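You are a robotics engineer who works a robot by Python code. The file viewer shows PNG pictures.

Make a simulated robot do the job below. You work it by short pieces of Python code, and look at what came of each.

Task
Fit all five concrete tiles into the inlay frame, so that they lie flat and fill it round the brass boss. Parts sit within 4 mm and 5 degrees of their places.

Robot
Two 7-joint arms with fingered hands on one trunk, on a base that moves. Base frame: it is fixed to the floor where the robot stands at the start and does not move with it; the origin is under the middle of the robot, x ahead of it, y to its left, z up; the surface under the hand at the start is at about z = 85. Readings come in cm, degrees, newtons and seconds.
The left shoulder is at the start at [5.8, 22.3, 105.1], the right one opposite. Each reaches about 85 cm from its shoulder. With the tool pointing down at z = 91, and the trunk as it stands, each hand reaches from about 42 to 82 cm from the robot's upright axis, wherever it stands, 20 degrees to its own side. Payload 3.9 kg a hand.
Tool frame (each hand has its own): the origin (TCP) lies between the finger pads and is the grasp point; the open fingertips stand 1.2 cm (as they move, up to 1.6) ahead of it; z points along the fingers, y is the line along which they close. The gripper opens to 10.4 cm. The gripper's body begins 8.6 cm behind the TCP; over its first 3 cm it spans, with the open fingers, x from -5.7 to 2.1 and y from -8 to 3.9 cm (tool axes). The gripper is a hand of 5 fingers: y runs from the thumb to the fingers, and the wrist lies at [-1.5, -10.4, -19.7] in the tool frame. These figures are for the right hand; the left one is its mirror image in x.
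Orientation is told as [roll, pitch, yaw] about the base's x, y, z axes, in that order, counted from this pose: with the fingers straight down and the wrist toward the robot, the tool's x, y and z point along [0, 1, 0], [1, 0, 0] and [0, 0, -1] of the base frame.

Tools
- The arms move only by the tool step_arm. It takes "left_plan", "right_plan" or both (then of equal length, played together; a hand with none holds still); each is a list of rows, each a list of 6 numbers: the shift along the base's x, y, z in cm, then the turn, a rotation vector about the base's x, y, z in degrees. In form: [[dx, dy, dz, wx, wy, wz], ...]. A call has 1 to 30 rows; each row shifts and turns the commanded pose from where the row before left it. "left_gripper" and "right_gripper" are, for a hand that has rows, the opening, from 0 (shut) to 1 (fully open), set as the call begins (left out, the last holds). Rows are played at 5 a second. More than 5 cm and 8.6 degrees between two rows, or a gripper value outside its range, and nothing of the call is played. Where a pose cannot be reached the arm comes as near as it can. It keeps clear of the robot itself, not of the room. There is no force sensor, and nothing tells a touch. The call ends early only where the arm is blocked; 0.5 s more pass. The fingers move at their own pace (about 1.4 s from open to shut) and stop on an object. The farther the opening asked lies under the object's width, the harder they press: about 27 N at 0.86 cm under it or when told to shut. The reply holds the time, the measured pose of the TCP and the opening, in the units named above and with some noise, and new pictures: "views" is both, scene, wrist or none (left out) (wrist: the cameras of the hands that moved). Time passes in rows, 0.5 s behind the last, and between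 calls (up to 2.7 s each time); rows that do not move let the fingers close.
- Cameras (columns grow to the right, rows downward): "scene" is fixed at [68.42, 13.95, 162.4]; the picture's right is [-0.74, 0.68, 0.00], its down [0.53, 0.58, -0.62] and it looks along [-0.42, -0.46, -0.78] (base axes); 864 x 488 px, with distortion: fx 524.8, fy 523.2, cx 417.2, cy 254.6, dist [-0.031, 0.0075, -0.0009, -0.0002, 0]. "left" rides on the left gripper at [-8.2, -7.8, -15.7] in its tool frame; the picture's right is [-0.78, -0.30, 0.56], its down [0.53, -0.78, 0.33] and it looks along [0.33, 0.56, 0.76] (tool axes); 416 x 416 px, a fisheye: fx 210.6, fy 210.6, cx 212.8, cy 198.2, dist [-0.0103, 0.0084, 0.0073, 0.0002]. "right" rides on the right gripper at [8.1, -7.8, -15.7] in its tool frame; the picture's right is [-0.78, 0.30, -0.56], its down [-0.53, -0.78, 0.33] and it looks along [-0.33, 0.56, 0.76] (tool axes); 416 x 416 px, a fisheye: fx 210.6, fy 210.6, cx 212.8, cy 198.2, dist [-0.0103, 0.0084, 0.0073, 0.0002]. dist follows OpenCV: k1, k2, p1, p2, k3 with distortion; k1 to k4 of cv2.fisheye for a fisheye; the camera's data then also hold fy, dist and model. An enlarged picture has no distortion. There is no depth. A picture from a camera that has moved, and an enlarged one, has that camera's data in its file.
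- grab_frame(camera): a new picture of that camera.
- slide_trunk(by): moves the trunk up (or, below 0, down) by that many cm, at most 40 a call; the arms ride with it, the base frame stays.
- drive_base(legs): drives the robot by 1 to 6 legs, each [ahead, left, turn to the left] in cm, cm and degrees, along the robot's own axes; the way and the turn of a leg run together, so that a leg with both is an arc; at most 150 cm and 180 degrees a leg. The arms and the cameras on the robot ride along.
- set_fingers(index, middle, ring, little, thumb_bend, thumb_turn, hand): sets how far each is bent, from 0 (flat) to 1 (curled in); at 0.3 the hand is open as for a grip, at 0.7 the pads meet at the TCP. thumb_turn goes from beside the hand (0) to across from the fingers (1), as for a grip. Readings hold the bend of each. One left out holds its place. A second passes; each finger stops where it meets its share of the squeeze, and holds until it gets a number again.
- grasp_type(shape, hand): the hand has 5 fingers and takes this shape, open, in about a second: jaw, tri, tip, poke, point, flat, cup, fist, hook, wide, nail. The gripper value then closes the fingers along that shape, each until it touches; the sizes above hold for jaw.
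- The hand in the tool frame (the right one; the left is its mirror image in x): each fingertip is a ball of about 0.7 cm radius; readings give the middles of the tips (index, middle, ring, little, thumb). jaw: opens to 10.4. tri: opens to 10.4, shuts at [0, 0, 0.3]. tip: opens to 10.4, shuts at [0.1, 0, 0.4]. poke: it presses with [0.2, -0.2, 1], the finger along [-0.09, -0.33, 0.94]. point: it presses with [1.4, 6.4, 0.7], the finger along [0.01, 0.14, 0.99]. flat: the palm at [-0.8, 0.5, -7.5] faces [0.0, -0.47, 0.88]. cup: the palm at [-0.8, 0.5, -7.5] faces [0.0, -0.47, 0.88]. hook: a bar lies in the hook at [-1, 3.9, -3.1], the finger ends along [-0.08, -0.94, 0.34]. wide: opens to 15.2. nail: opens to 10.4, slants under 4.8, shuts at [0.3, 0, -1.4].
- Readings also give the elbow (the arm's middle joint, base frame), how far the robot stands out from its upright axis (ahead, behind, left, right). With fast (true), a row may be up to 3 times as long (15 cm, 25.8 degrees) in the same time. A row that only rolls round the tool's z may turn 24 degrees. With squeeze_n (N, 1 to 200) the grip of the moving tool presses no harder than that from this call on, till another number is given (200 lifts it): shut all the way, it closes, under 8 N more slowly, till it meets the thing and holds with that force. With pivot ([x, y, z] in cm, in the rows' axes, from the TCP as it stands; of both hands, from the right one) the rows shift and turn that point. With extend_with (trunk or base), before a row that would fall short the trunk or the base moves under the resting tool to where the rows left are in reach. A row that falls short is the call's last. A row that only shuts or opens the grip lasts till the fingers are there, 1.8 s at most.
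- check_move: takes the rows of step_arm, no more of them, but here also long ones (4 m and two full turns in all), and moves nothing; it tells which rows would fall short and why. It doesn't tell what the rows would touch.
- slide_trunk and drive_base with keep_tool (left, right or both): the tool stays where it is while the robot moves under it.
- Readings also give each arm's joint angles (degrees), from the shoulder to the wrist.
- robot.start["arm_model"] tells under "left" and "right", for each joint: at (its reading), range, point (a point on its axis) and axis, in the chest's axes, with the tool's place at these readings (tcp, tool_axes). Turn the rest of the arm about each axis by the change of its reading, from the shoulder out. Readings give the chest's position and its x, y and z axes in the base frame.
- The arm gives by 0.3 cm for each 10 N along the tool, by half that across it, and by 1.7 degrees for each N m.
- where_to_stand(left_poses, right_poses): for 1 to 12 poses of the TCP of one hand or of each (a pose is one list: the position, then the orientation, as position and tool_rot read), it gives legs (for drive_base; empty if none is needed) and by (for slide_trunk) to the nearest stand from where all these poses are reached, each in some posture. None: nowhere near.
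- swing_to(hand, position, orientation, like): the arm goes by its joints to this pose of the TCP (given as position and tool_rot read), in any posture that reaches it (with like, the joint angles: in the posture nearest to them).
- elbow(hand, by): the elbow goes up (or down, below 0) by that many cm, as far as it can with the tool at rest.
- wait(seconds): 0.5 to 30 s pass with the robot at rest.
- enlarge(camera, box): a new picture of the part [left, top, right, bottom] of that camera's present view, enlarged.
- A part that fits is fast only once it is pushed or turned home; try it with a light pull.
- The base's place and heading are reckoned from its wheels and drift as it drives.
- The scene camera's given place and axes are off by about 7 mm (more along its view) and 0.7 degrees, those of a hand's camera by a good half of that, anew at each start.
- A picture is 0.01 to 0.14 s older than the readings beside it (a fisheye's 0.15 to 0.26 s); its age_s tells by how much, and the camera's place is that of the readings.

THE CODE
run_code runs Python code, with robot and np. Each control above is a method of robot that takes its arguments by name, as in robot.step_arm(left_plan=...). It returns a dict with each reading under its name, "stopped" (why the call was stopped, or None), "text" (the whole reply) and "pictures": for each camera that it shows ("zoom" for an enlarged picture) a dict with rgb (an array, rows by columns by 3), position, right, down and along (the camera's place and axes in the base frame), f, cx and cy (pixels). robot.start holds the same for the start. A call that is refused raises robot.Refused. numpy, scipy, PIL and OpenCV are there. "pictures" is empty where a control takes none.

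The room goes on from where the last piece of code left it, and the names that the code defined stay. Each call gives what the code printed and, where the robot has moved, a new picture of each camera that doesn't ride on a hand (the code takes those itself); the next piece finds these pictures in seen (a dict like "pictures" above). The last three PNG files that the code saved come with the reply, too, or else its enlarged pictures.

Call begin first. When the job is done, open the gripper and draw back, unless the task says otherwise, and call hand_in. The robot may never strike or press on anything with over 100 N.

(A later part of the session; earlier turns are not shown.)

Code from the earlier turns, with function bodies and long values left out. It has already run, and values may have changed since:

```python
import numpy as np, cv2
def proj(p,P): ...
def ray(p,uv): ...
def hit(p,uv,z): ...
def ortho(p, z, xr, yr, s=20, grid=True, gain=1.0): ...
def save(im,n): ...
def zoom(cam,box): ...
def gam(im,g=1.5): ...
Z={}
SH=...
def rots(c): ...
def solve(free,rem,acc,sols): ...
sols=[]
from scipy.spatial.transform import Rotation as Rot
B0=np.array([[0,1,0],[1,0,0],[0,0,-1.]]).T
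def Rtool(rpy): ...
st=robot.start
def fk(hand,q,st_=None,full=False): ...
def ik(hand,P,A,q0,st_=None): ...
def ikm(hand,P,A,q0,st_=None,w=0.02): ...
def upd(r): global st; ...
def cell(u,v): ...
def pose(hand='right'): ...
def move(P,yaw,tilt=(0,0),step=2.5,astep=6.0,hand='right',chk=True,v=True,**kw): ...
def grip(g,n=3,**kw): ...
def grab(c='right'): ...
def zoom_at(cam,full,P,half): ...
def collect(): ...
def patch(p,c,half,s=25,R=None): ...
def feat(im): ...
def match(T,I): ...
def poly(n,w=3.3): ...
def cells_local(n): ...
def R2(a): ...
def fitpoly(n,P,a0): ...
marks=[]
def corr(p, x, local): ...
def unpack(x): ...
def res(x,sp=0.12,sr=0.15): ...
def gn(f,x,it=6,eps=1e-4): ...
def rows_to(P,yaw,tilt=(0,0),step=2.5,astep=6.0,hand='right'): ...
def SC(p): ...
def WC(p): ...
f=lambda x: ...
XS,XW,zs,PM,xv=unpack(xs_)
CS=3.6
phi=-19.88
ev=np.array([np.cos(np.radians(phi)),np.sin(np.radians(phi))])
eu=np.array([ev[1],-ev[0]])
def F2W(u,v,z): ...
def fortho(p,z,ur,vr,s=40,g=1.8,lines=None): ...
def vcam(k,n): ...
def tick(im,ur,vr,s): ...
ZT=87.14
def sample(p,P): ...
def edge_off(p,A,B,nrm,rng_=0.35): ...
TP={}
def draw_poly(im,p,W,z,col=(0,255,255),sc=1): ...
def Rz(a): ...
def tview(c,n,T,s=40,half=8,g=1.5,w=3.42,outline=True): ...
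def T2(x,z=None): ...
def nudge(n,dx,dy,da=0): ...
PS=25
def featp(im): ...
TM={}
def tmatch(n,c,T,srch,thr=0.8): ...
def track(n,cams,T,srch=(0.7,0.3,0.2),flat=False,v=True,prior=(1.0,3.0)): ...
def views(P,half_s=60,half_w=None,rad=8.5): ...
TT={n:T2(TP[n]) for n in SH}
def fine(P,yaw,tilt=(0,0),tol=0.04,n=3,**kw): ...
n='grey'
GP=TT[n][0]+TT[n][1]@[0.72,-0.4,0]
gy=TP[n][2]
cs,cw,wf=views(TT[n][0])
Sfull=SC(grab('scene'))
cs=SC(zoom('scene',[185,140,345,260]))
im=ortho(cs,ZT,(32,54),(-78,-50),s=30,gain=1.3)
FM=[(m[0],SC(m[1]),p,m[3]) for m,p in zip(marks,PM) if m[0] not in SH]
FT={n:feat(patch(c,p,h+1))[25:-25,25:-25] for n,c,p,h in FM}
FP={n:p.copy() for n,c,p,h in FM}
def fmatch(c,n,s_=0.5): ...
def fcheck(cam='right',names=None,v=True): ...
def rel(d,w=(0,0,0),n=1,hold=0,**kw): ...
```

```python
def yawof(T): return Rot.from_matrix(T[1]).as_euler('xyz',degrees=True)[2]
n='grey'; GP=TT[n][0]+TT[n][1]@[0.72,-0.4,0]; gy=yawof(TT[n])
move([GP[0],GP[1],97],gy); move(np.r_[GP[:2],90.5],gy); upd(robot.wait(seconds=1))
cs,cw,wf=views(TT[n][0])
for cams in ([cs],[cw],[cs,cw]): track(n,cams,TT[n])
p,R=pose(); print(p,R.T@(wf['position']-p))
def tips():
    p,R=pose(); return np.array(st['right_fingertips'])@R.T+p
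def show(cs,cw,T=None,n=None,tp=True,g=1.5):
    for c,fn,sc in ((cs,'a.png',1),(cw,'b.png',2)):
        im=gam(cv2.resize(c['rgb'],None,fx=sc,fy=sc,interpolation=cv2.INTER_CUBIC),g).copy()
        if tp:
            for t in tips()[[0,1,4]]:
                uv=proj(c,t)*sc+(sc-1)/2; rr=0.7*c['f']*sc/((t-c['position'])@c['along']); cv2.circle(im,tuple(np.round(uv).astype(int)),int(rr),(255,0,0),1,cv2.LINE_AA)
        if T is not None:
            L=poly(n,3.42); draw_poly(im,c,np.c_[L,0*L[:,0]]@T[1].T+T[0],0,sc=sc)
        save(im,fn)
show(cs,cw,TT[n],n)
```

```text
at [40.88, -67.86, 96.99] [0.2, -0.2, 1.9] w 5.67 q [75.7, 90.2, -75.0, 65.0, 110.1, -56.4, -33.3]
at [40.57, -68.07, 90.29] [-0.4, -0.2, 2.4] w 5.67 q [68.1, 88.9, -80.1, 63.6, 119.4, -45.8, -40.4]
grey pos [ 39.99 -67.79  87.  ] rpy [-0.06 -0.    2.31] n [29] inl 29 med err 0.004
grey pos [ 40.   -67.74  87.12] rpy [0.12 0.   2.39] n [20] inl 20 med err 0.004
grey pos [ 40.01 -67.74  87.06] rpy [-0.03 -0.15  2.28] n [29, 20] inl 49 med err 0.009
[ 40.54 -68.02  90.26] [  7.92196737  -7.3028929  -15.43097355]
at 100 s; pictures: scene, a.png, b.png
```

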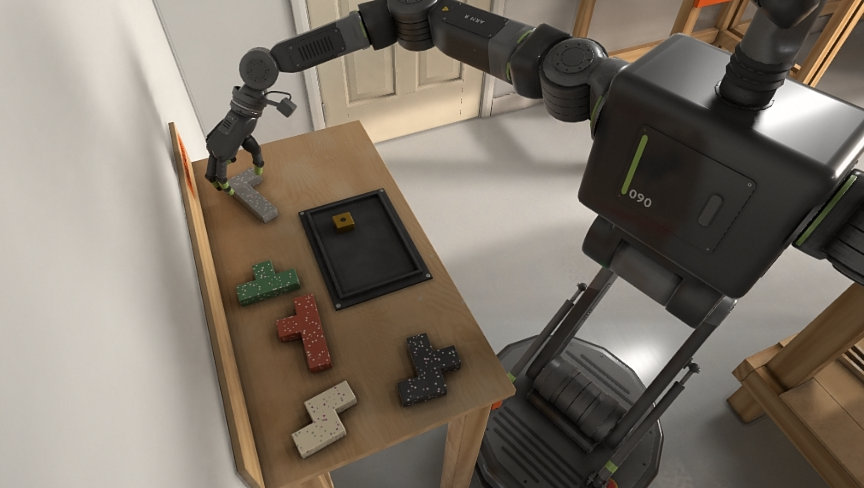

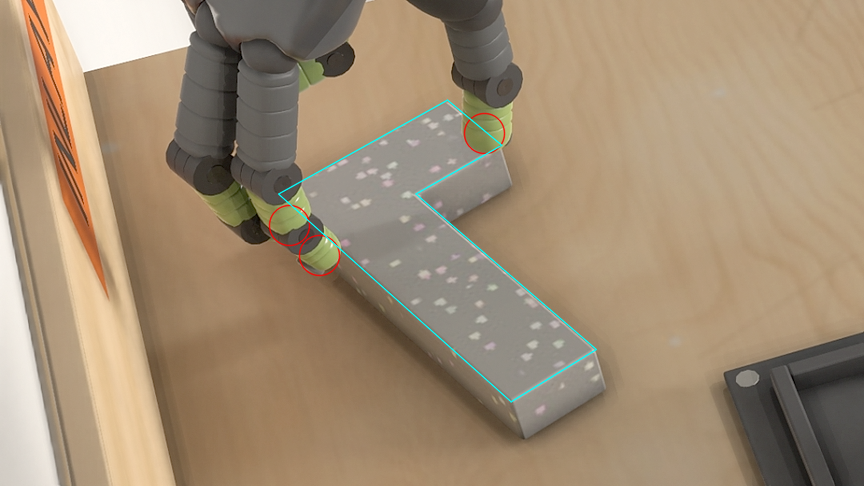

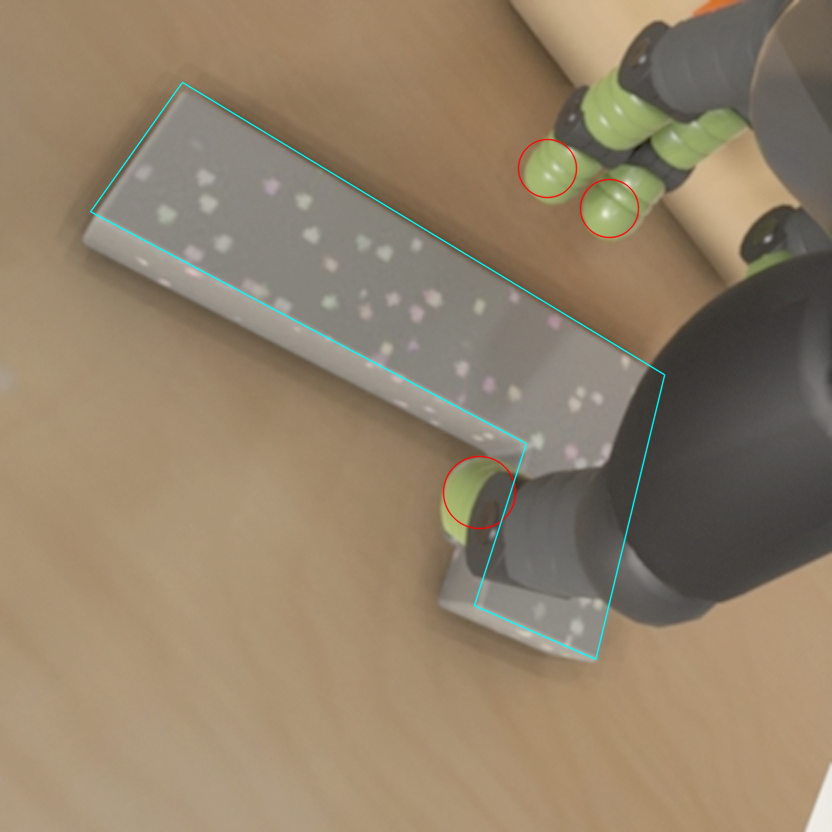

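```python
GP=np.array([40.02,-67.7,ZT])+TT[n][1]@[0.72,-0.4,0]
move(np.r_[GP[:2],88.5],gy,step=1); move(np.r_[GP[:2],86.9],gy,step=0.6)
print(tips().round(2))
r=grip(0.0,6,squeeze_n=20); print(r['right_width'],r['right_fingertips'],r['right_position'])
upd(robot.wait(seconds=0.5))
cs,cw,wf=views(TT[n][0])
for cams in ([cs],[cw],[cs,cw]): T=track(n,cams,TT[n])
show(cs,cw,T,n)
```

```text
at [40.95, -68.32, 88.62] [0.0, 0.2, 2.6] w 5.67 q [66.6, 87.1, -80.8, 60.8, 122.1, -44.9, -42.9]
at [40.97, -67.87, 87.0] [0.1, 0.1, 2.0] w 5.67 q [64.5, 86.7, -81.7, 61.2, 123.9, -42.1, -43.4]
[[ 44.55 -66.82  86.5 ]
 [ 44.59 -68.66  86.57]
 [ 40.38 -70.42  92.55]
 [ 40.33 -71.61  93.21]
 [ 37.34 -67.98  86.77]]
2.64 [[0.76, 2.0, 0.37], [-0.79, 2.14, 0.4], [-2.46, -0.63, -6.38], [-3.62, -0.78, -6.9], [-0.02, -2.31, 0.25]] [41.02, -67.86, 87.02]
grey pos [ 39.91 -67.72  87.07] rpy [-0.04 -0.15  2.64] n [20] inl 20 med err 0.003
grey pos [ 39.96 -67.72  87.1 ] rpy [-0.04  0.24  2.52] n [15] inl 15 med err 0.004
grey pos [ 39.93 -67.7   87.1 ] rpy [0.14 0.12 2.52] n [20, 15] inl 35 med err 0.027
at 105 s; pictures: scene, a.png, b.png
```

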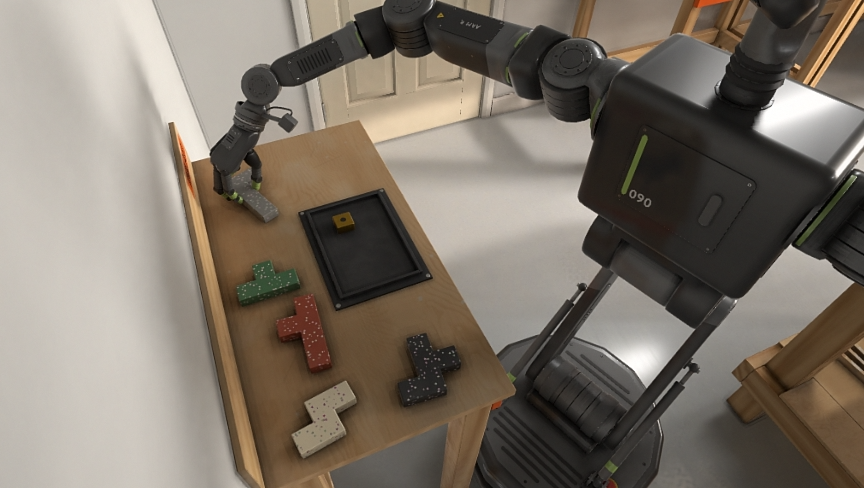

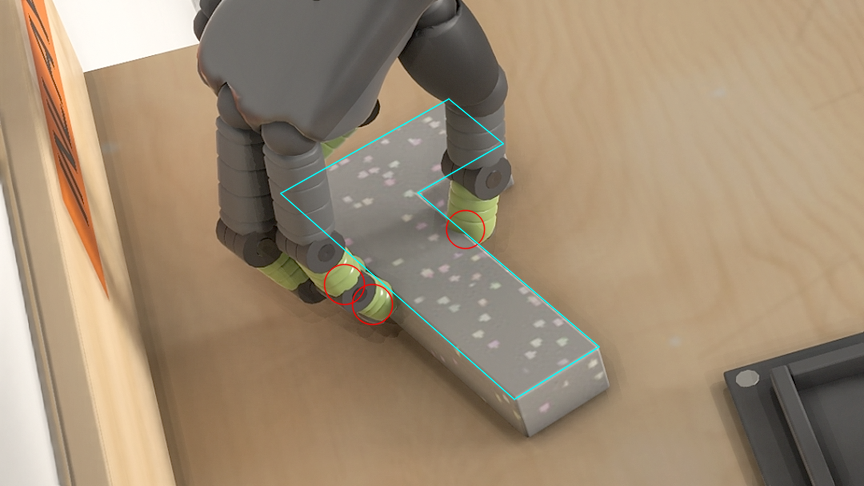

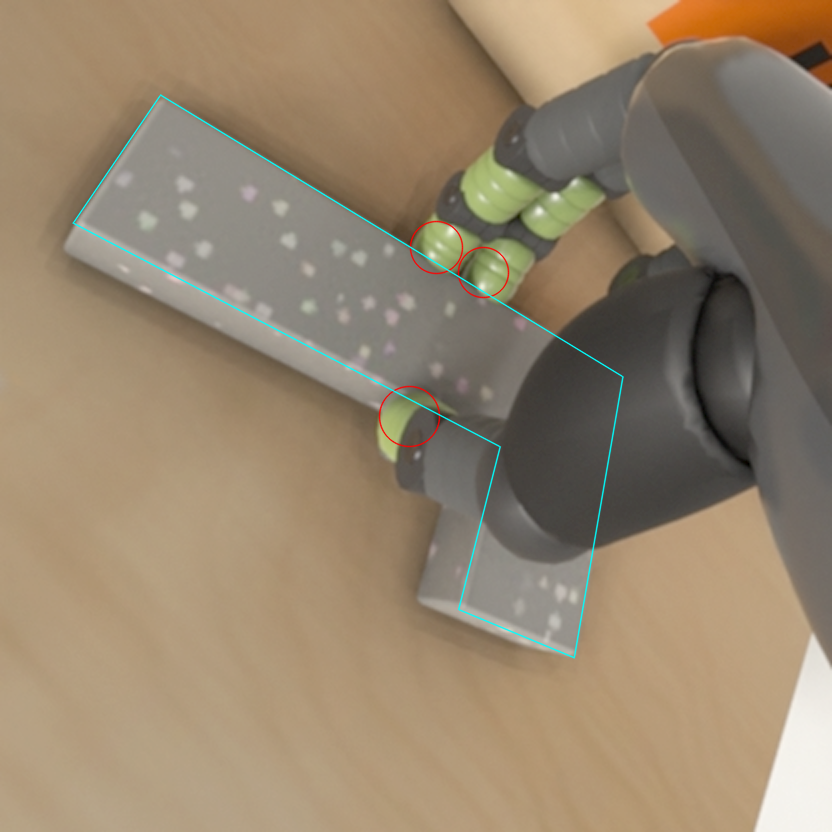

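```python
def toH(T): p,R=pose(); return R.T@(T[0]-p),R.T@T[1]
def fromH(H): p,R=pose(); return p+R@H[0],R@H[1]
TH=toH(T)
def look(n,v=True,s=True,srch=(0.7,0.3,0.2),settle=0.6):
    global TH,cs,cw,wf
    upd(robot.wait(seconds=settle)); T0=fromH(TH); cs,cw,wf=views(T0[0])
    Tw=track(n,[cw],T0,srch,v=v)
    if Tw is not None:
        TH=toH(Tw)
        if v: print('  in hand',TH[0].round(2),Rot.from_matrix(B0@TH[1]).as_euler('xyz',degrees=True).round(2))
    Ts=track(n,[cs],Tw or T0,srch,v=v,prior=(0.15,0.3))
    if s: show(cs,cw,Tw,n)
    return Tw,Ts
print(TH[0].round(2))
rel((0,0,2),n=4); Tw,Ts=look(n); print(st['right_width'])
```

```text
[ 0.19 -1.07 -0.08]
grey pos [ 40.04 -67.67  89.21] rpy [0.28 0.51 2.86] n [17] inl 17 med err 0.005
  in hand [ 0.28 -1.06 -0.12] [0.08 0.32 0.96]
grey pos [ 40.04 -67.62  89.12] rpy [0.44 0.41 2.82] n [22] inl 22 med err 0.004
2.65
at 107 s; pictures: scene, a.png, b.png
```

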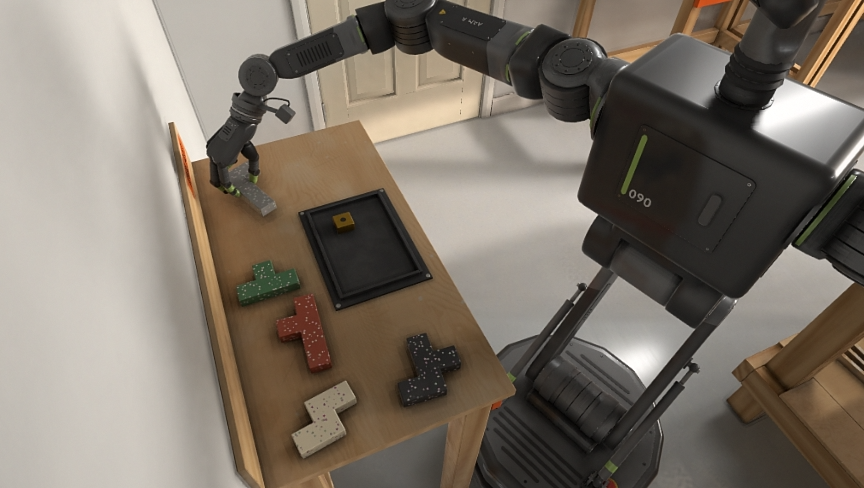

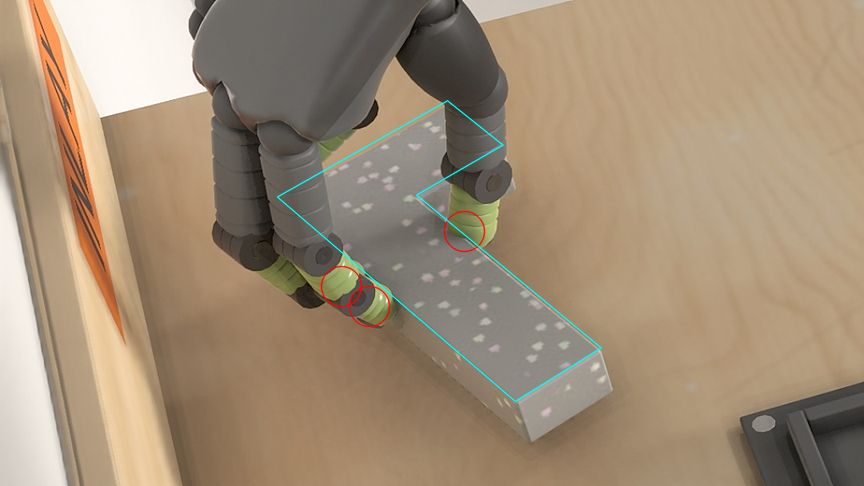

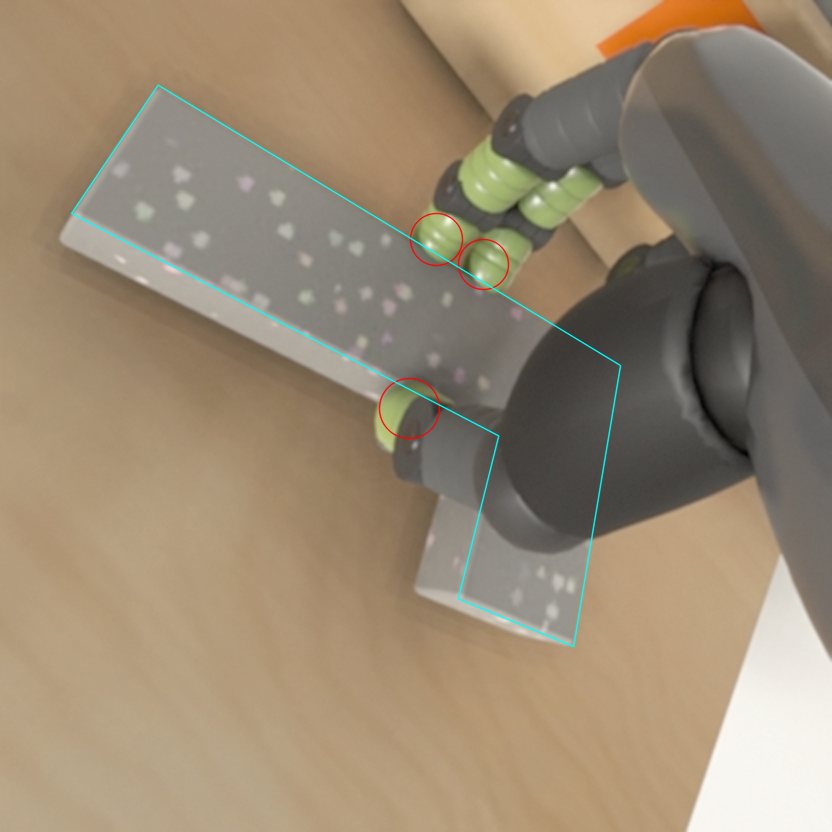

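```python
ZP=85.63; ZG=ZP+2.0
GOAL={}
for m,k,cc in sols[1]:
    c=np.mean(cc,0); GOAL[m]=np.r_[F2W((c[0]-2.5)*CS,(c[1]-1.5)*CS,ZG),(phi+90*k+180)%360-180]
GOAL['red'][3]=phi+180
print({k:v.round(2).tolist() for k,v in GOAL.items()})
def err(n,T):
    g=GOAL[n]; d=T[0]-g[:3]; rv=Rot.from_matrix(T[1]@Rz(g[3]).T).as_rotvec(degrees=True)
    L=poly(n,3.42); L=np.c_[L,0*L[:,0]-2.0]; W=L@T[1].T+T[0]; Wg=L@Rz(g[3]).T+g[:3]; D=W-Wg
    return 'du %.2f dv %.2f dz %.2f | tilt u %.2f v %.2f yaw %.2f | bottom corners: du %.2f..%.2f dv %.2f..%.2f dz %.2f..%.2f'%(d[:2]@eu,d[:2]@ev,d[2],rv[:2]@eu,rv[:2]@ev,rv[2],(D[:,:2]@eu).min(),(D[:,:2]@eu).max(),(D[:,:2]@ev).min(),(D[:,:2]@ev).max(),D[:,2].min(),D[:,2].max())
PLACED={}
def joint(n,settle=0.8,s=True,T0=None,v=True):
    global TH,cs,cw,wf,TJ
    upd(robot.wait(seconds=settle)); T0=T0 or fromH(TH); cs,cw,wf=views(T0[0])
    Tw=track(n,[cw],T0,v=False)
    if Tw is None: show(cs,cw,T0,n); return None
    Mw=tmatch(n,cw,Tw,0.2); Ms=tmatch(n,cs,Tw,0.45)
    fm=fcheck(v=False); Mf=[(c,FP[k],proj(c,FP[k]+d)) for k,(c,d) in fm.items()]
    def mk(x): return Tw[0]+x[:3],Rot.from_rotvec(x[3:6],degrees=True).as_matrix()@Tw[1]
    def rr_(c,W,uv): return ((proj(c,W)-uv)*((np.mean(W,0)-c['position'])@c['along'])/c['f']).ravel()
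    def f(x):
        P,R=mk(x); r=[rr_(corr(cw,x[6:],False),np.array([a[0] for a in Mw])@R.T+P,np.array([a[1] for a in Mw]))/0.015]
        if Ms: r.append(rr_(cs,np.array([a[0] for a in Ms])@R.T+P,np.array([a[1] for a in Ms]))/0.02)
        for c,W,uv in Mf: r.append(rr_(corr(c,x[6:],False),W[None],uv[None])/0.012)
        return np.concatenate(r)
    pw=np.r_[[0.5]*3,[0.2]*3,[1/0.08]*3,[1/0.12]*3]; x=np.zeros(12)
    for sc_ in [40,20,8,4,3,3]:
        r=f(x); e=np.repeat(np.linalg.norm(r.reshape(-1,2),axis=1),2); w=1/np.sqrt(1+(e/sc_)**4)
        x,_,J=gn(lambda y:np.r_[f(y)*w,y*pw],x,2)
    T=mk(x); TJ=T; e=np.linalg.norm(f(x).reshape(-1,2),axis=1); sd=np.sqrt(np.diag(np.linalg.inv(J.T@J)))
    TH=toH(Tw)
    if v:
        print(err(n,T)); print('    n w/s',len(Mw),len(Ms),list(fm),'out',int((e>3).sum()),'sd',sd[:3].round(3),'cam',x[6:].round(2),'inhand',TH[0].round(2),Rot.from_matrix(B0@TH[1]).as_euler('xyz',degrees=True).round(1),'w',st['right_width'])
    if s: show(cs,corr(cw,x[6:],False),T,n,tp=False)
    return T
def hand_for(n,dz,H=None):
    H=H or TH; g=GOAL[n]; R=Rz(g[3])@H[1].T; p=g[:3]+[0,0,dz]-R@H[0]
    return p,Rot.from_matrix(R@B0.T).as_euler('xyz',degrees=True)
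rel((0,0,4.5),n=4)
p,e=hand_for(n,5.5); print(p,e)
move(p,e[2],e[:2],step=1.5,astep=4.5)
T=joint(n)
```

```text
{'white': [29.66, -35.64, 87.63, -109.88], 'green': [35.65, -34.94, 87.63, -19.88], 'red': [35.73, -43.19, 87.63, 160.12], 'black': [28.23, -42.78, 87.63, 70.12], 'grey': [27.38, -49.36, 87.63, -109.88]}
[ 26.73759605 -50.25120653  93.01280014] [-7.62497509e-02 -3.16324136e-01 -1.10840418e+02]
at [26.67, -50.07, 92.94] [-0.1, -0.3, -110.8] w 2.66 q [66.0, 91.1, -74.8, 125.7, 62.6, -111.7, 143.4]
du 0.05 dv -0.27 dz 5.23 | tilt u 1.53 v -0.33 yaw 0.09 | bottom corners: du 0.05..0.07 dv -0.22..-0.21 dz 5.04..5.46
    n w/s 17 25 ['s2', 'boss'] out 0 sd [0.01  0.015 0.017] cam [-0.06  0.    0.01 -0.08 -0.12 -0.02] inhand [ 0.16 -0.89  0.07] [ 1.2 -0.2  0.9] w 2.67
at 116 s; pictures: scene, a.png, b.png
```

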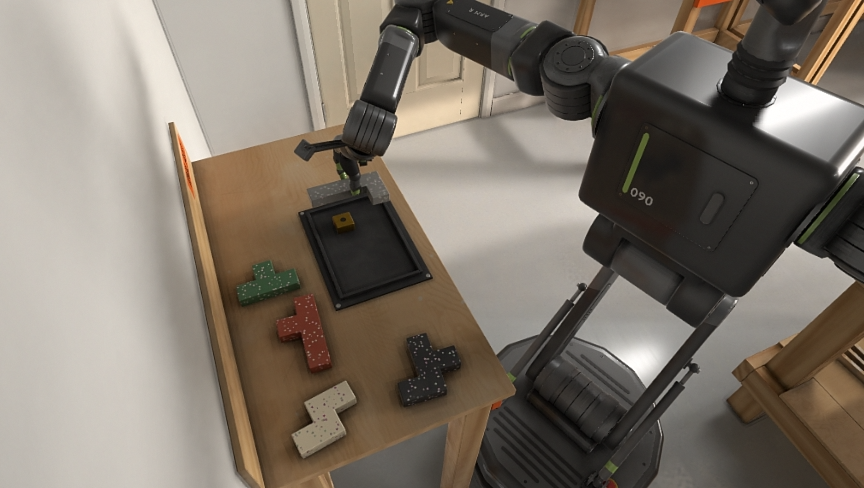

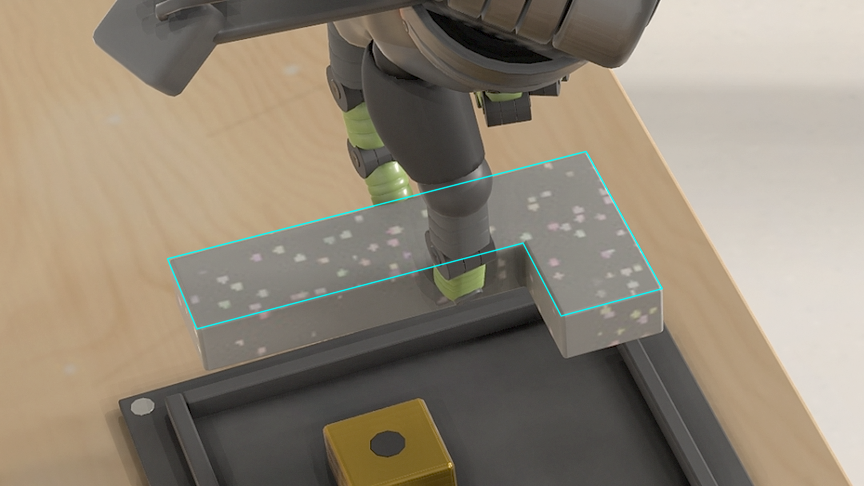

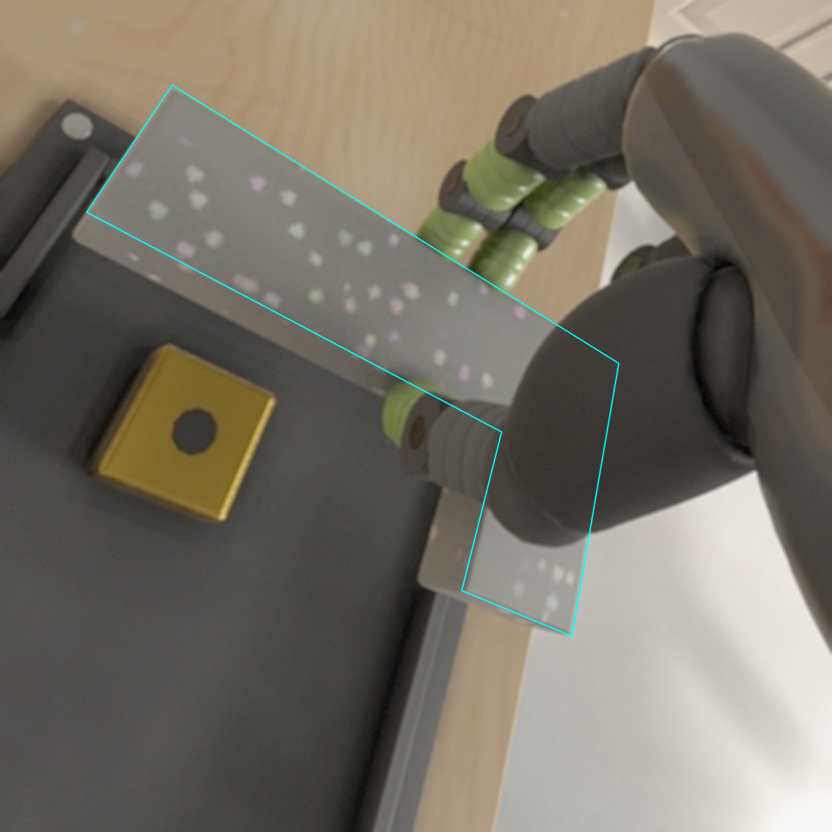

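```python
print(st['right_fingertips'],st['right_bend'])
T=joint(n,settle=1.0,s=False); print(st['right_fingertips'])
def correct(n,T,dz,gain=1.0,step=0.5,tilt=True,off=(0,0)):
    g=GOAL[n]; p,R=pose(); rv=Rot.from_matrix(Rz(g[3])@T[1].T).as_rotvec(degrees=True)*gain
    if not tilt: rv[:2]=0
    dR=Rot.from_rotvec(rv,degrees=True).as_matrix()
    tgt=g[:3]+np.r_[off[0]*eu+off[1]*ev,dz]; d=tgt-T[0]; d[:2]*=gain
    d=d+(dR@(p-T[0])-(p-T[0]))
    k=int(max(1,np.ceil(np.linalg.norm(d)/step),np.ceil(np.linalg.norm(rv)/2)))
    rel(d,rv,n=k)
correct(n,T,2.8); T=joint(n); print(st['right_fingertips'])
```

```text
[[0.9, 1.96, 0.38], [-0.79, 2.14, 0.4], [-2.56, -0.44, -6.52], [-3.71, -0.5, -7.09], [0.01, -2.27, 0.32]] [0.59, 0.6, 1.0, 1.0, 0.58, 1.0]
du 0.06 dv -0.27 dz 5.22 | tilt u 1.45 v -0.34 yaw -0.03 | bottom corners: du 0.07..0.08 dv -0.22..-0.21 dz 5.05..5.45
    n w/s 17 25 ['s2', 'boss'] out 0 sd [0.01  0.015 0.017] cam [-0.07  0.02  0.01 -0.1  -0.13  0.  ] inhand [ 0.17 -0.88  0.07] [ 1.2 -0.2  0.8] w 2.67
[[0.9, 1.96, 0.38], [-0.79, 2.14, 0.4], [-2.56, -0.44, -6.52], [-3.71, -0.5, -7.09], [0.01, -2.27, 0.32]]
du 0.07 dv -0.20 dz 2.87 | tilt u -0.14 v -0.10 yaw -0.14 | bottom corners: du 0.06..0.09 dv -0.21..-0.19 dz 2.85..2.89
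    n w/s 17 25 ['s2', 'boss'] out 0 sd [0.009 0.013 0.017] cam [-0.04 -0.07 -0.03 -0.06 -0.04  0.08] inhand [ 0.37 -0.93 -0.09] [ 1.3 -0.2  0.7] w 2.67
[[0.9, 1.96, 0.38], [-0.79, 2.14, 0.4], [-2.56, -0.44, -6.52], [-3.71, -0.5, -7.09], [0.01, -2.27, 0.32]]
at 119 s; pictures: scene, a.png, b.png
```

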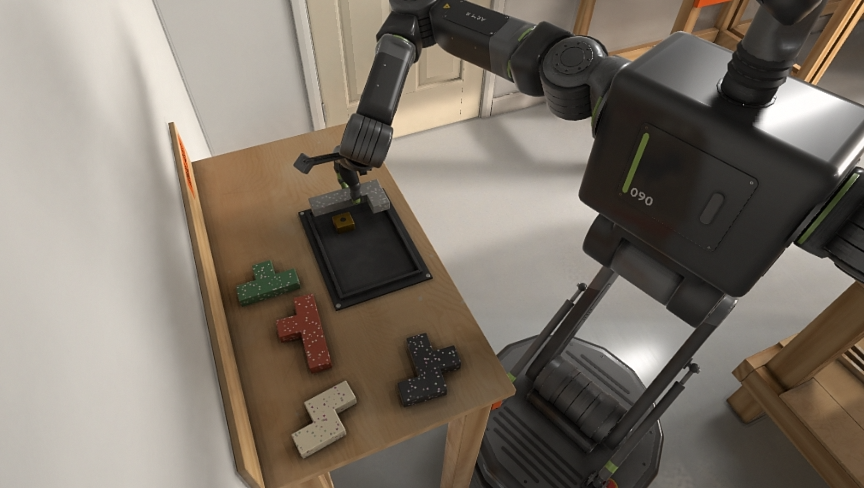

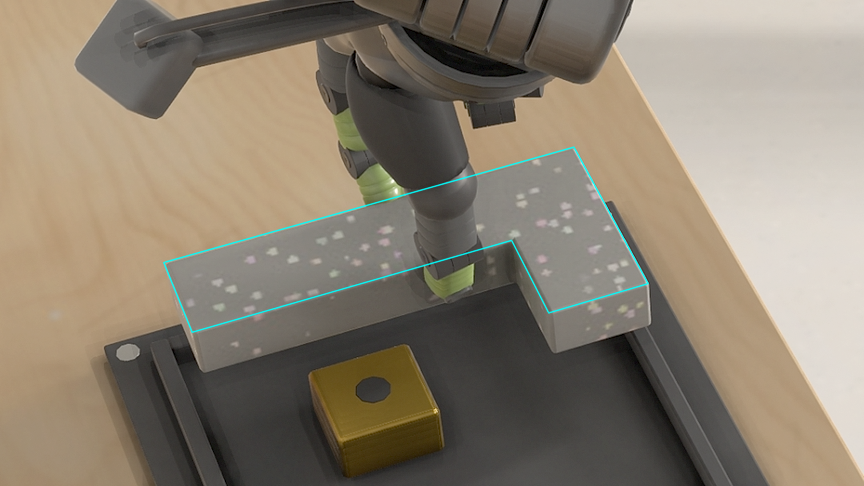

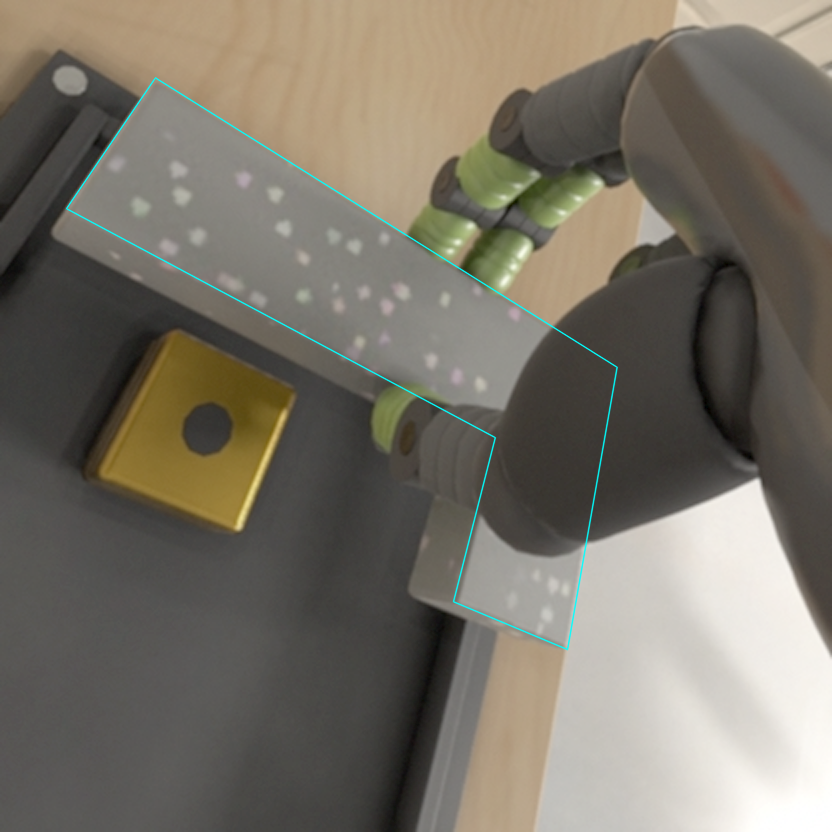

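```python
for i in range(3):
    correct(n,T,2.4,gain=0.9); T=joint(n,s=(i==2)); print('   ',st['right_position'],st['right_tool_rot'],st['right_joint angles'])
```

```text
du 0.10 dv 0.06 dz 2.46 | tilt u -0.09 v -0.05 yaw -0.12 | bottom corners: du 0.09..0.12 dv 0.05..0.07 dz 2.45..2.48
    n w/s 17 25 ['s2', 'boss'] out 0 sd [0.009 0.013 0.017] cam [-0.16 -0.02  0.12 -0.1  -0.01 -0.  ] inhand [ 0.45 -1.07  0.09] [ 1.4 -0.1  0.7] w 2.67
    [26.76, -50.27, 90.08] [-1.7, -0.1, -110.8] [63.2, 89.1, -76.7, 122.7, 61.1, -108.7, 143.7]
du -0.01 dv -0.04 dz 2.42 | tilt u 0.12 v 0.41 yaw -0.13 | bottom corners: du -0.04..-0.01 dv -0.04..-0.03 dz 2.39..2.45
    n w/s 17 25 ['s2', 'boss'] out 0 sd [0.009 0.013 0.017] cam [-0.05 -0.03  0.01 -0.06 -0.07 -0.01] inhand [ 0.27 -0.9  -0.08] [ 1.4 -0.1  0.7] w 2.67
    [26.8, -50.04, 89.97] [-1.6, 0.4, -110.8] [63.2, 89.4, -76.7, 123.1, 61.3, -108.1, 144.0]
du -0.03 dv -0.03 dz 2.44 | tilt u -0.07 v -0.02 yaw 0.35 | bottom corners: du -0.08..0.00 dv -0.06..-0.02 dz 2.43..2.45
    n w/s 17 25 ['s2', 'boss'] out 0 sd [0.009 0.013 0.017] cam [-0.13 -0.13  0.07 -0.17 -0.04  0.01] inhand [ 0.3  -1.06 -0.02] [ 1.3 -0.1  0.6] w 2.67
    [26.83, -50.04, 89.99] [-1.7, 0.0, -110.2] [63.1, 89.1, -76.8, 123.1, 60.9, -108.6, 143.6]
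at 123 s; pictures: scene, a.png, b.png
```

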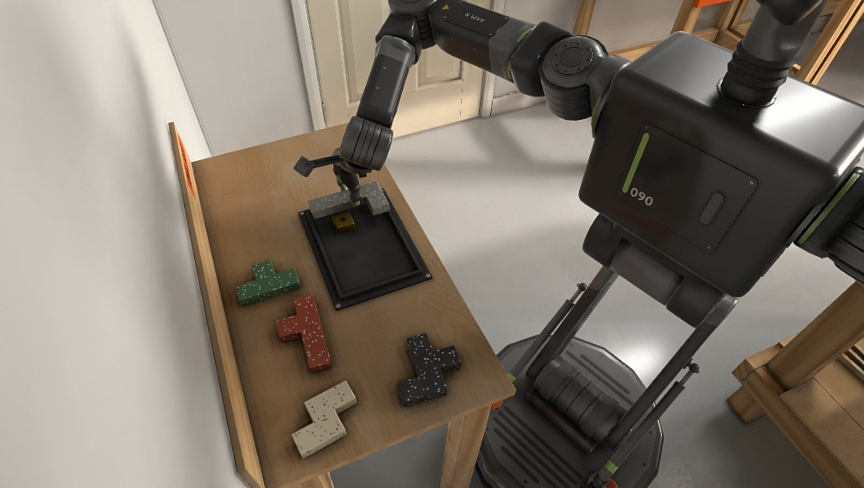

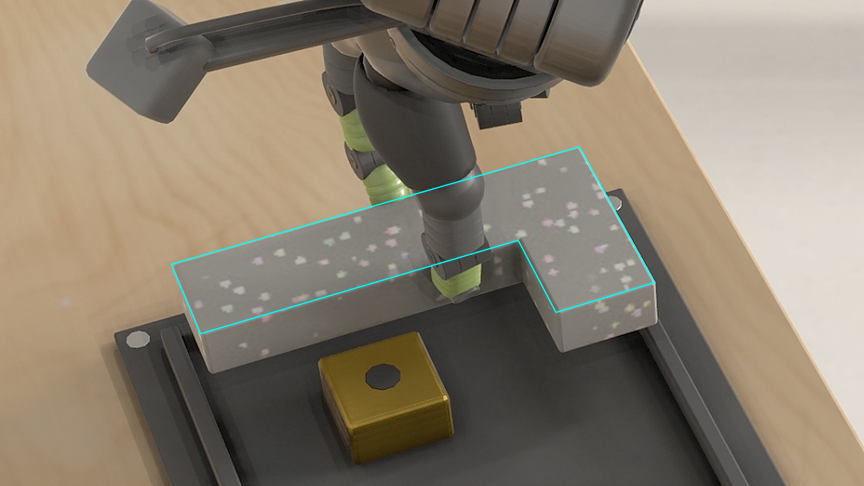

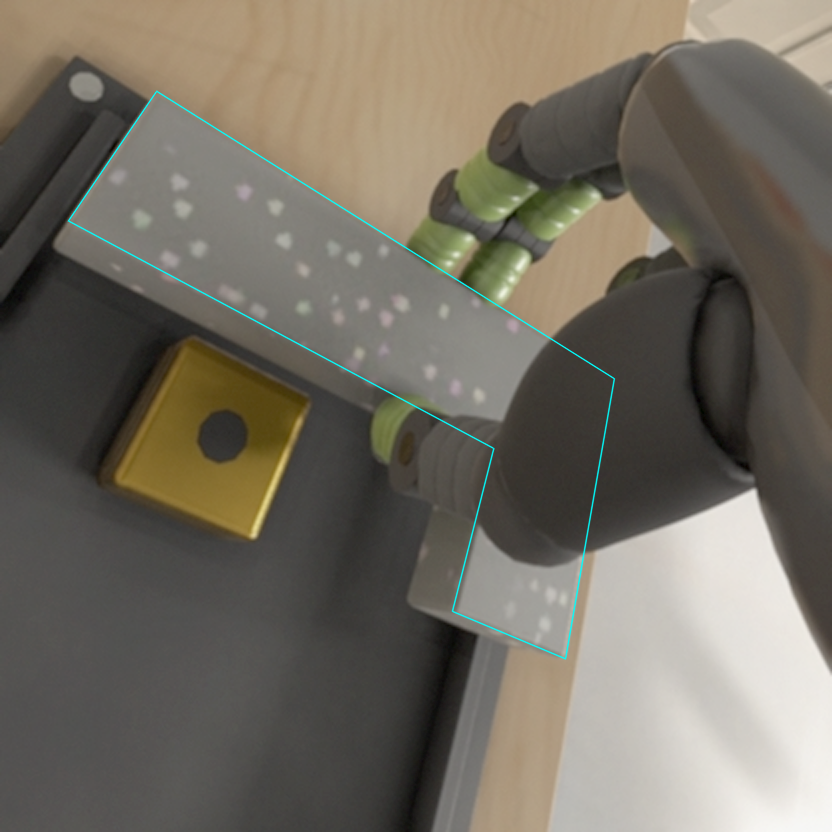

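```python
def down(n,T,dz,gain=0.6,yg=0.5,off=(0,0),s=True):
    g=GOAL[n]; p,R=pose(); rv=Rot.from_matrix(Rz(g[3])@T[1].T).as_rotvec(degrees=True)*yg
    rv[np.abs(rv)<0.1]=0
    dR=Rot.from_rotvec(rv,degrees=True).as_matrix()
    d=g[:3]+np.r_[off[0]*eu+off[1]*ev,dz]-T[0]; d[:2]*=gain
    d=d+(dR@(p-T[0])-(p-T[0]))
    k=int(max(1,np.ceil(abs(d[2])/0.3)))
    rows=[[d[0],d[1],0,*rv]]+[[0,0,d[2]/k,0,0,0]]*k
    upd(robot.step_arm(right_plan=[[float(x) for x in r] for r in rows]))
    return joint(n,s=s)
T=down(n,T,1.1,off=(0.02,0))
```

```text
du -0.08 dv 0.02 dz 1.00 | tilt u -0.10 v -0.00 yaw -0.21 | bottom corners: du -0.10..-0.05 dv 0.01..0.03 dz 0.98..1.01
    n w/s 17 25 ['s2'] out 0 sd [0.016 0.025 0.03 ] cam [ 0.01  0.05  0.05 -0.07 -0.12  0.02] inhand [ 0.27 -0.88 -0.09] [ 1.2 -0.2  0.7] w 2.67
at 126 s; pictures: scene, a.png, b.png
```

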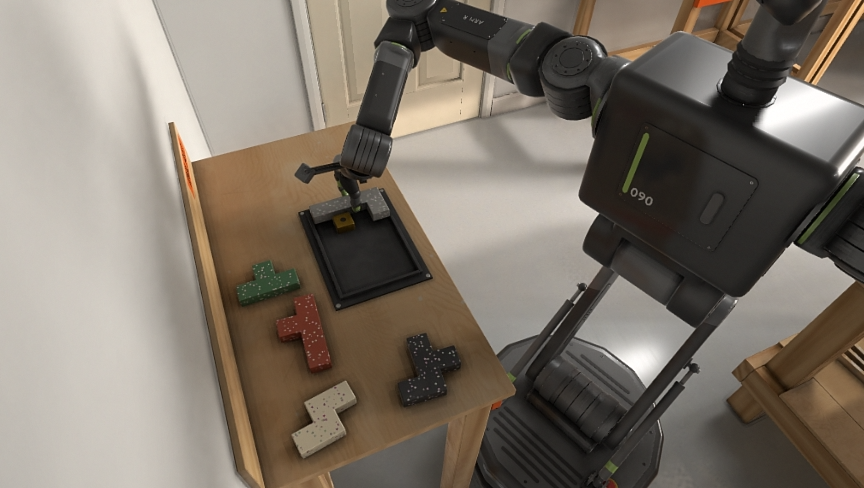

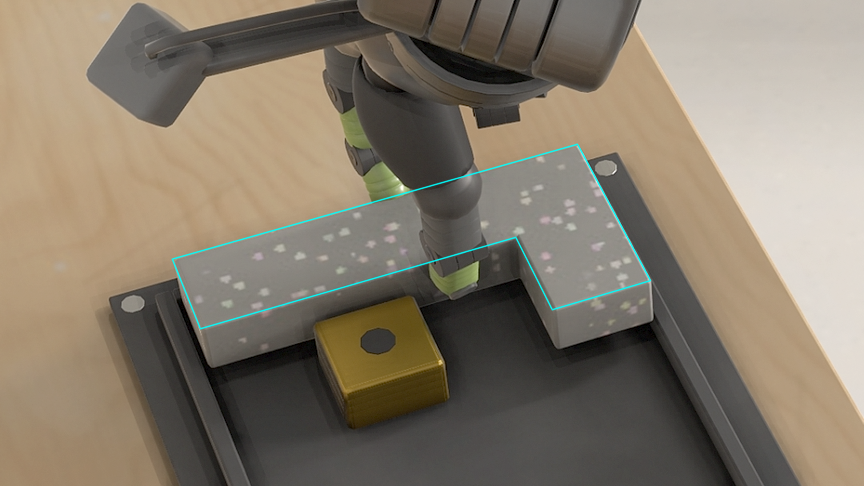

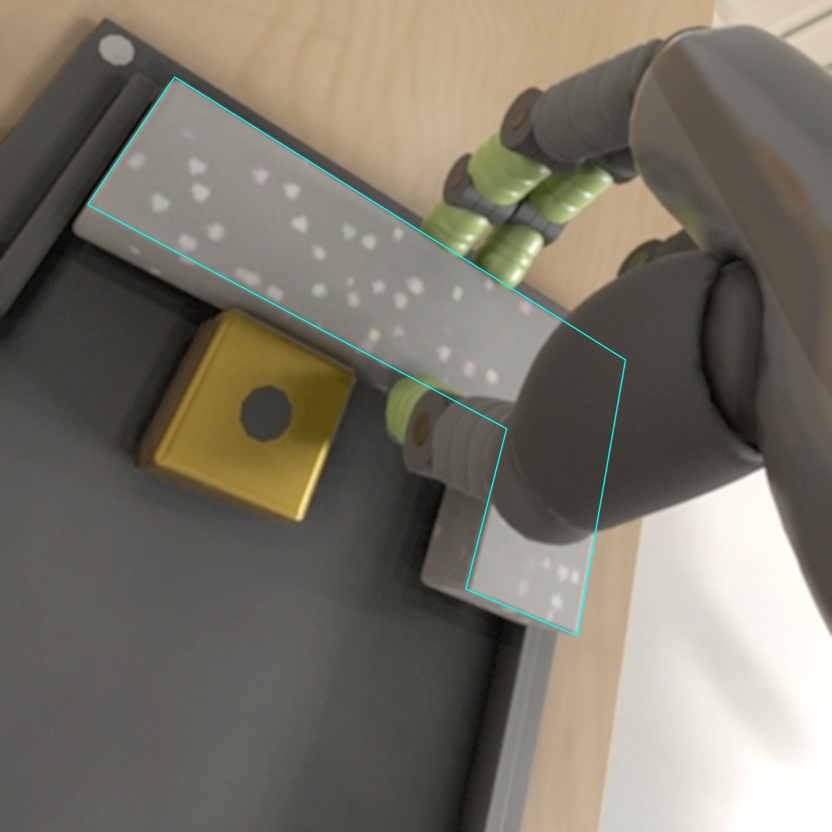

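```python
T=down(n,T,0.45,gain=0.4,yg=0,s=False)
if T[0][2]-ZG<0.62: T=down(n,T,0.05,gain=0.7,yg=0.4,off=(0.03,0))
```

```text
du -0.08 dv 0.09 dz 0.45 | tilt u -0.04 v 0.01 yaw -0.15 | bottom corners: du -0.10..-0.06 dv 0.08..0.10 dz 0.44..0.45
    n w/s 17 25 ['s2', 'boss'] out 0 sd [0.009 0.013 0.017] cam [-0.07 -0.02  0.1  -0.08 -0.05  0.02] inhand [ 0.28 -0.89  0.09] [ 1.2 -0.1  0.7] w 2.67
du 0.07 dv 0.06 dz 0.03 | tilt u -0.03 v 0.02 yaw -0.15 | bottom corners: du 0.06..0.10 dv 0.06..0.08 dz 0.03..0.04
    n w/s 17 25 ['s2', 'boss'] out 0 sd [0.009 0.013 0.017] cam [-0.    0.02  0.13 -0.09 -0.08  0.  ] inhand [ 0.26 -0.85  0.23] [ 1.2 -0.   0.7] w 2.67
at 129 s; pictures: scene, a.png, b.png
```

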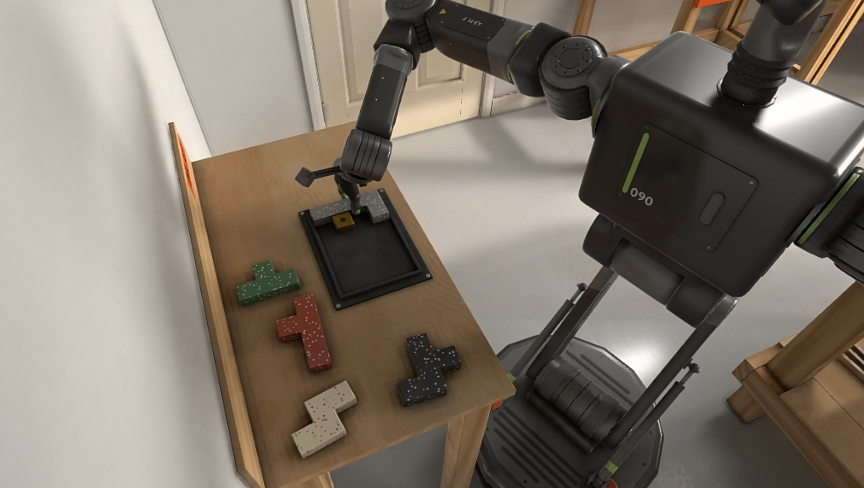

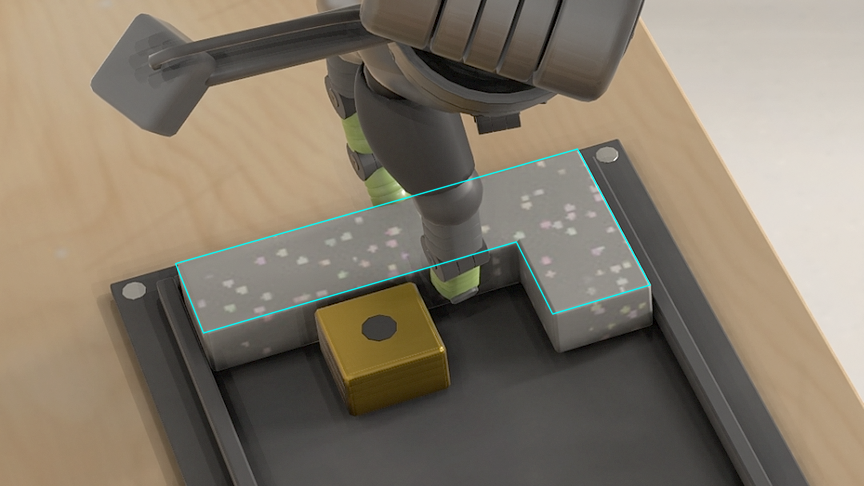

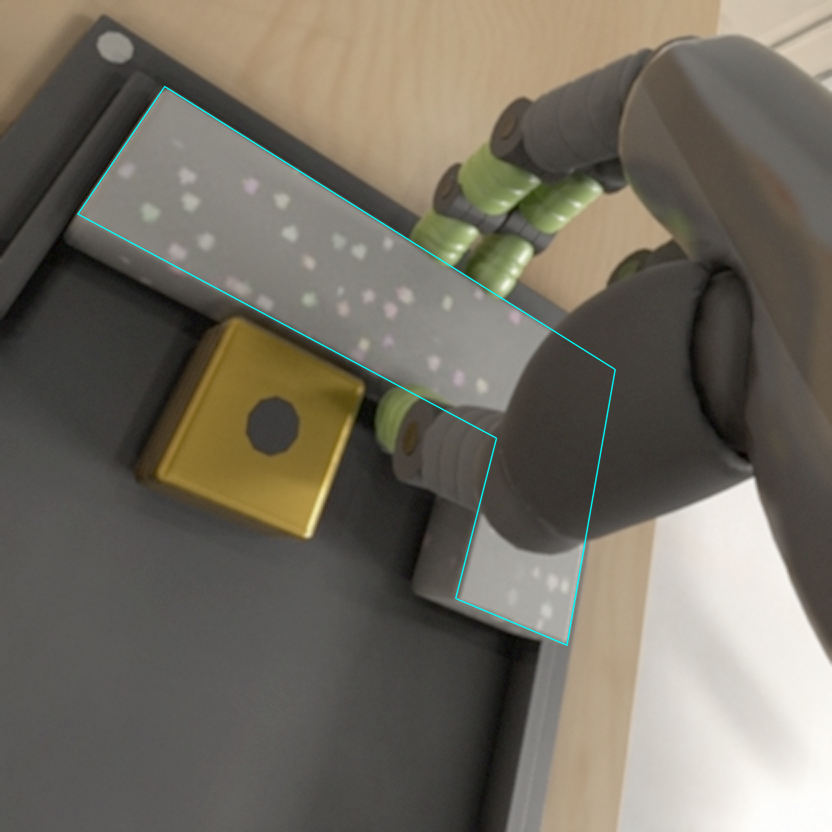

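```python
rel(np.r_[-0.12*ev,0]); T=joint(n,s=False)
grip(0.46,6); print(st['right_width'])
T=joint(n,s=False,T0=T)
rel((0,0,6),n=6)
def survey(names,flat=False):
    for m in names:
        T0=PLACED.get(m) or TT[m]; c=SC(zoom_at('scene',Sfull,T0[0],72))
        if m in PLACED:
            T1=track(m,[c],(np.r_[T0[0][:2],ZG+0.02],Rz(yawof(T0))),flat=True,v=False)
            if T1: PLACED[m]=T1; print(m,err(m,T1))
        else:
            T1=track(m,[c],T0,flat=True)
            if T1: TT[m]=T1
PLACED[n]=T; survey(['grey','black'])
```

```text
du 0.10 dv -0.04 dz 0.07 | tilt u -0.04 v 0.06 yaw -0.14 | bottom corners: du 0.08..0.11 dv -0.04..-0.03 dz 0.07..0.08
    n w/s 17 25 ['s2', 'boss'] out 0 sd [0.009 0.014 0.017] cam [-0.15 -0.06  0.01 -0.09 -0.02 -0.  ] inhand [ 0.41 -0.92 -0.13] [1.2 0.  0.7] w 2.67
4.74
du 0.00 dv -0.06 dz -0.03 | tilt u 0.16 v 0.01 yaw -0.09 | bottom corners: du -0.01..0.02 dv -0.06..-0.04 dz -0.05..-0.00
    n w/s 19 25 ['s2', 'boss'] out 0 sd [0.01  0.014 0.018] cam [ 0.01 -0.01  0.04 -0.03 -0.02  0.03] inhand [ 0.12 -0.84  0.18] [ 2.2 -0.   1. ] w 4.74
grey du -0.04 dv -0.05 dz 0.02 | tilt u 0.00 v 0.00 yaw -0.23 | bottom corners: du -0.06..-0.00 dv -0.06..-0.03 dz 0.02..0.02
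black pos [ 40.58 -13.77  87.14] rpy [  0.    -0.   -25.68] n [28] inl 28 med err 0.003
at 135 s; pictures: scene, 439_zoom.png, 441_zoom.png, 442_zoom.png
```

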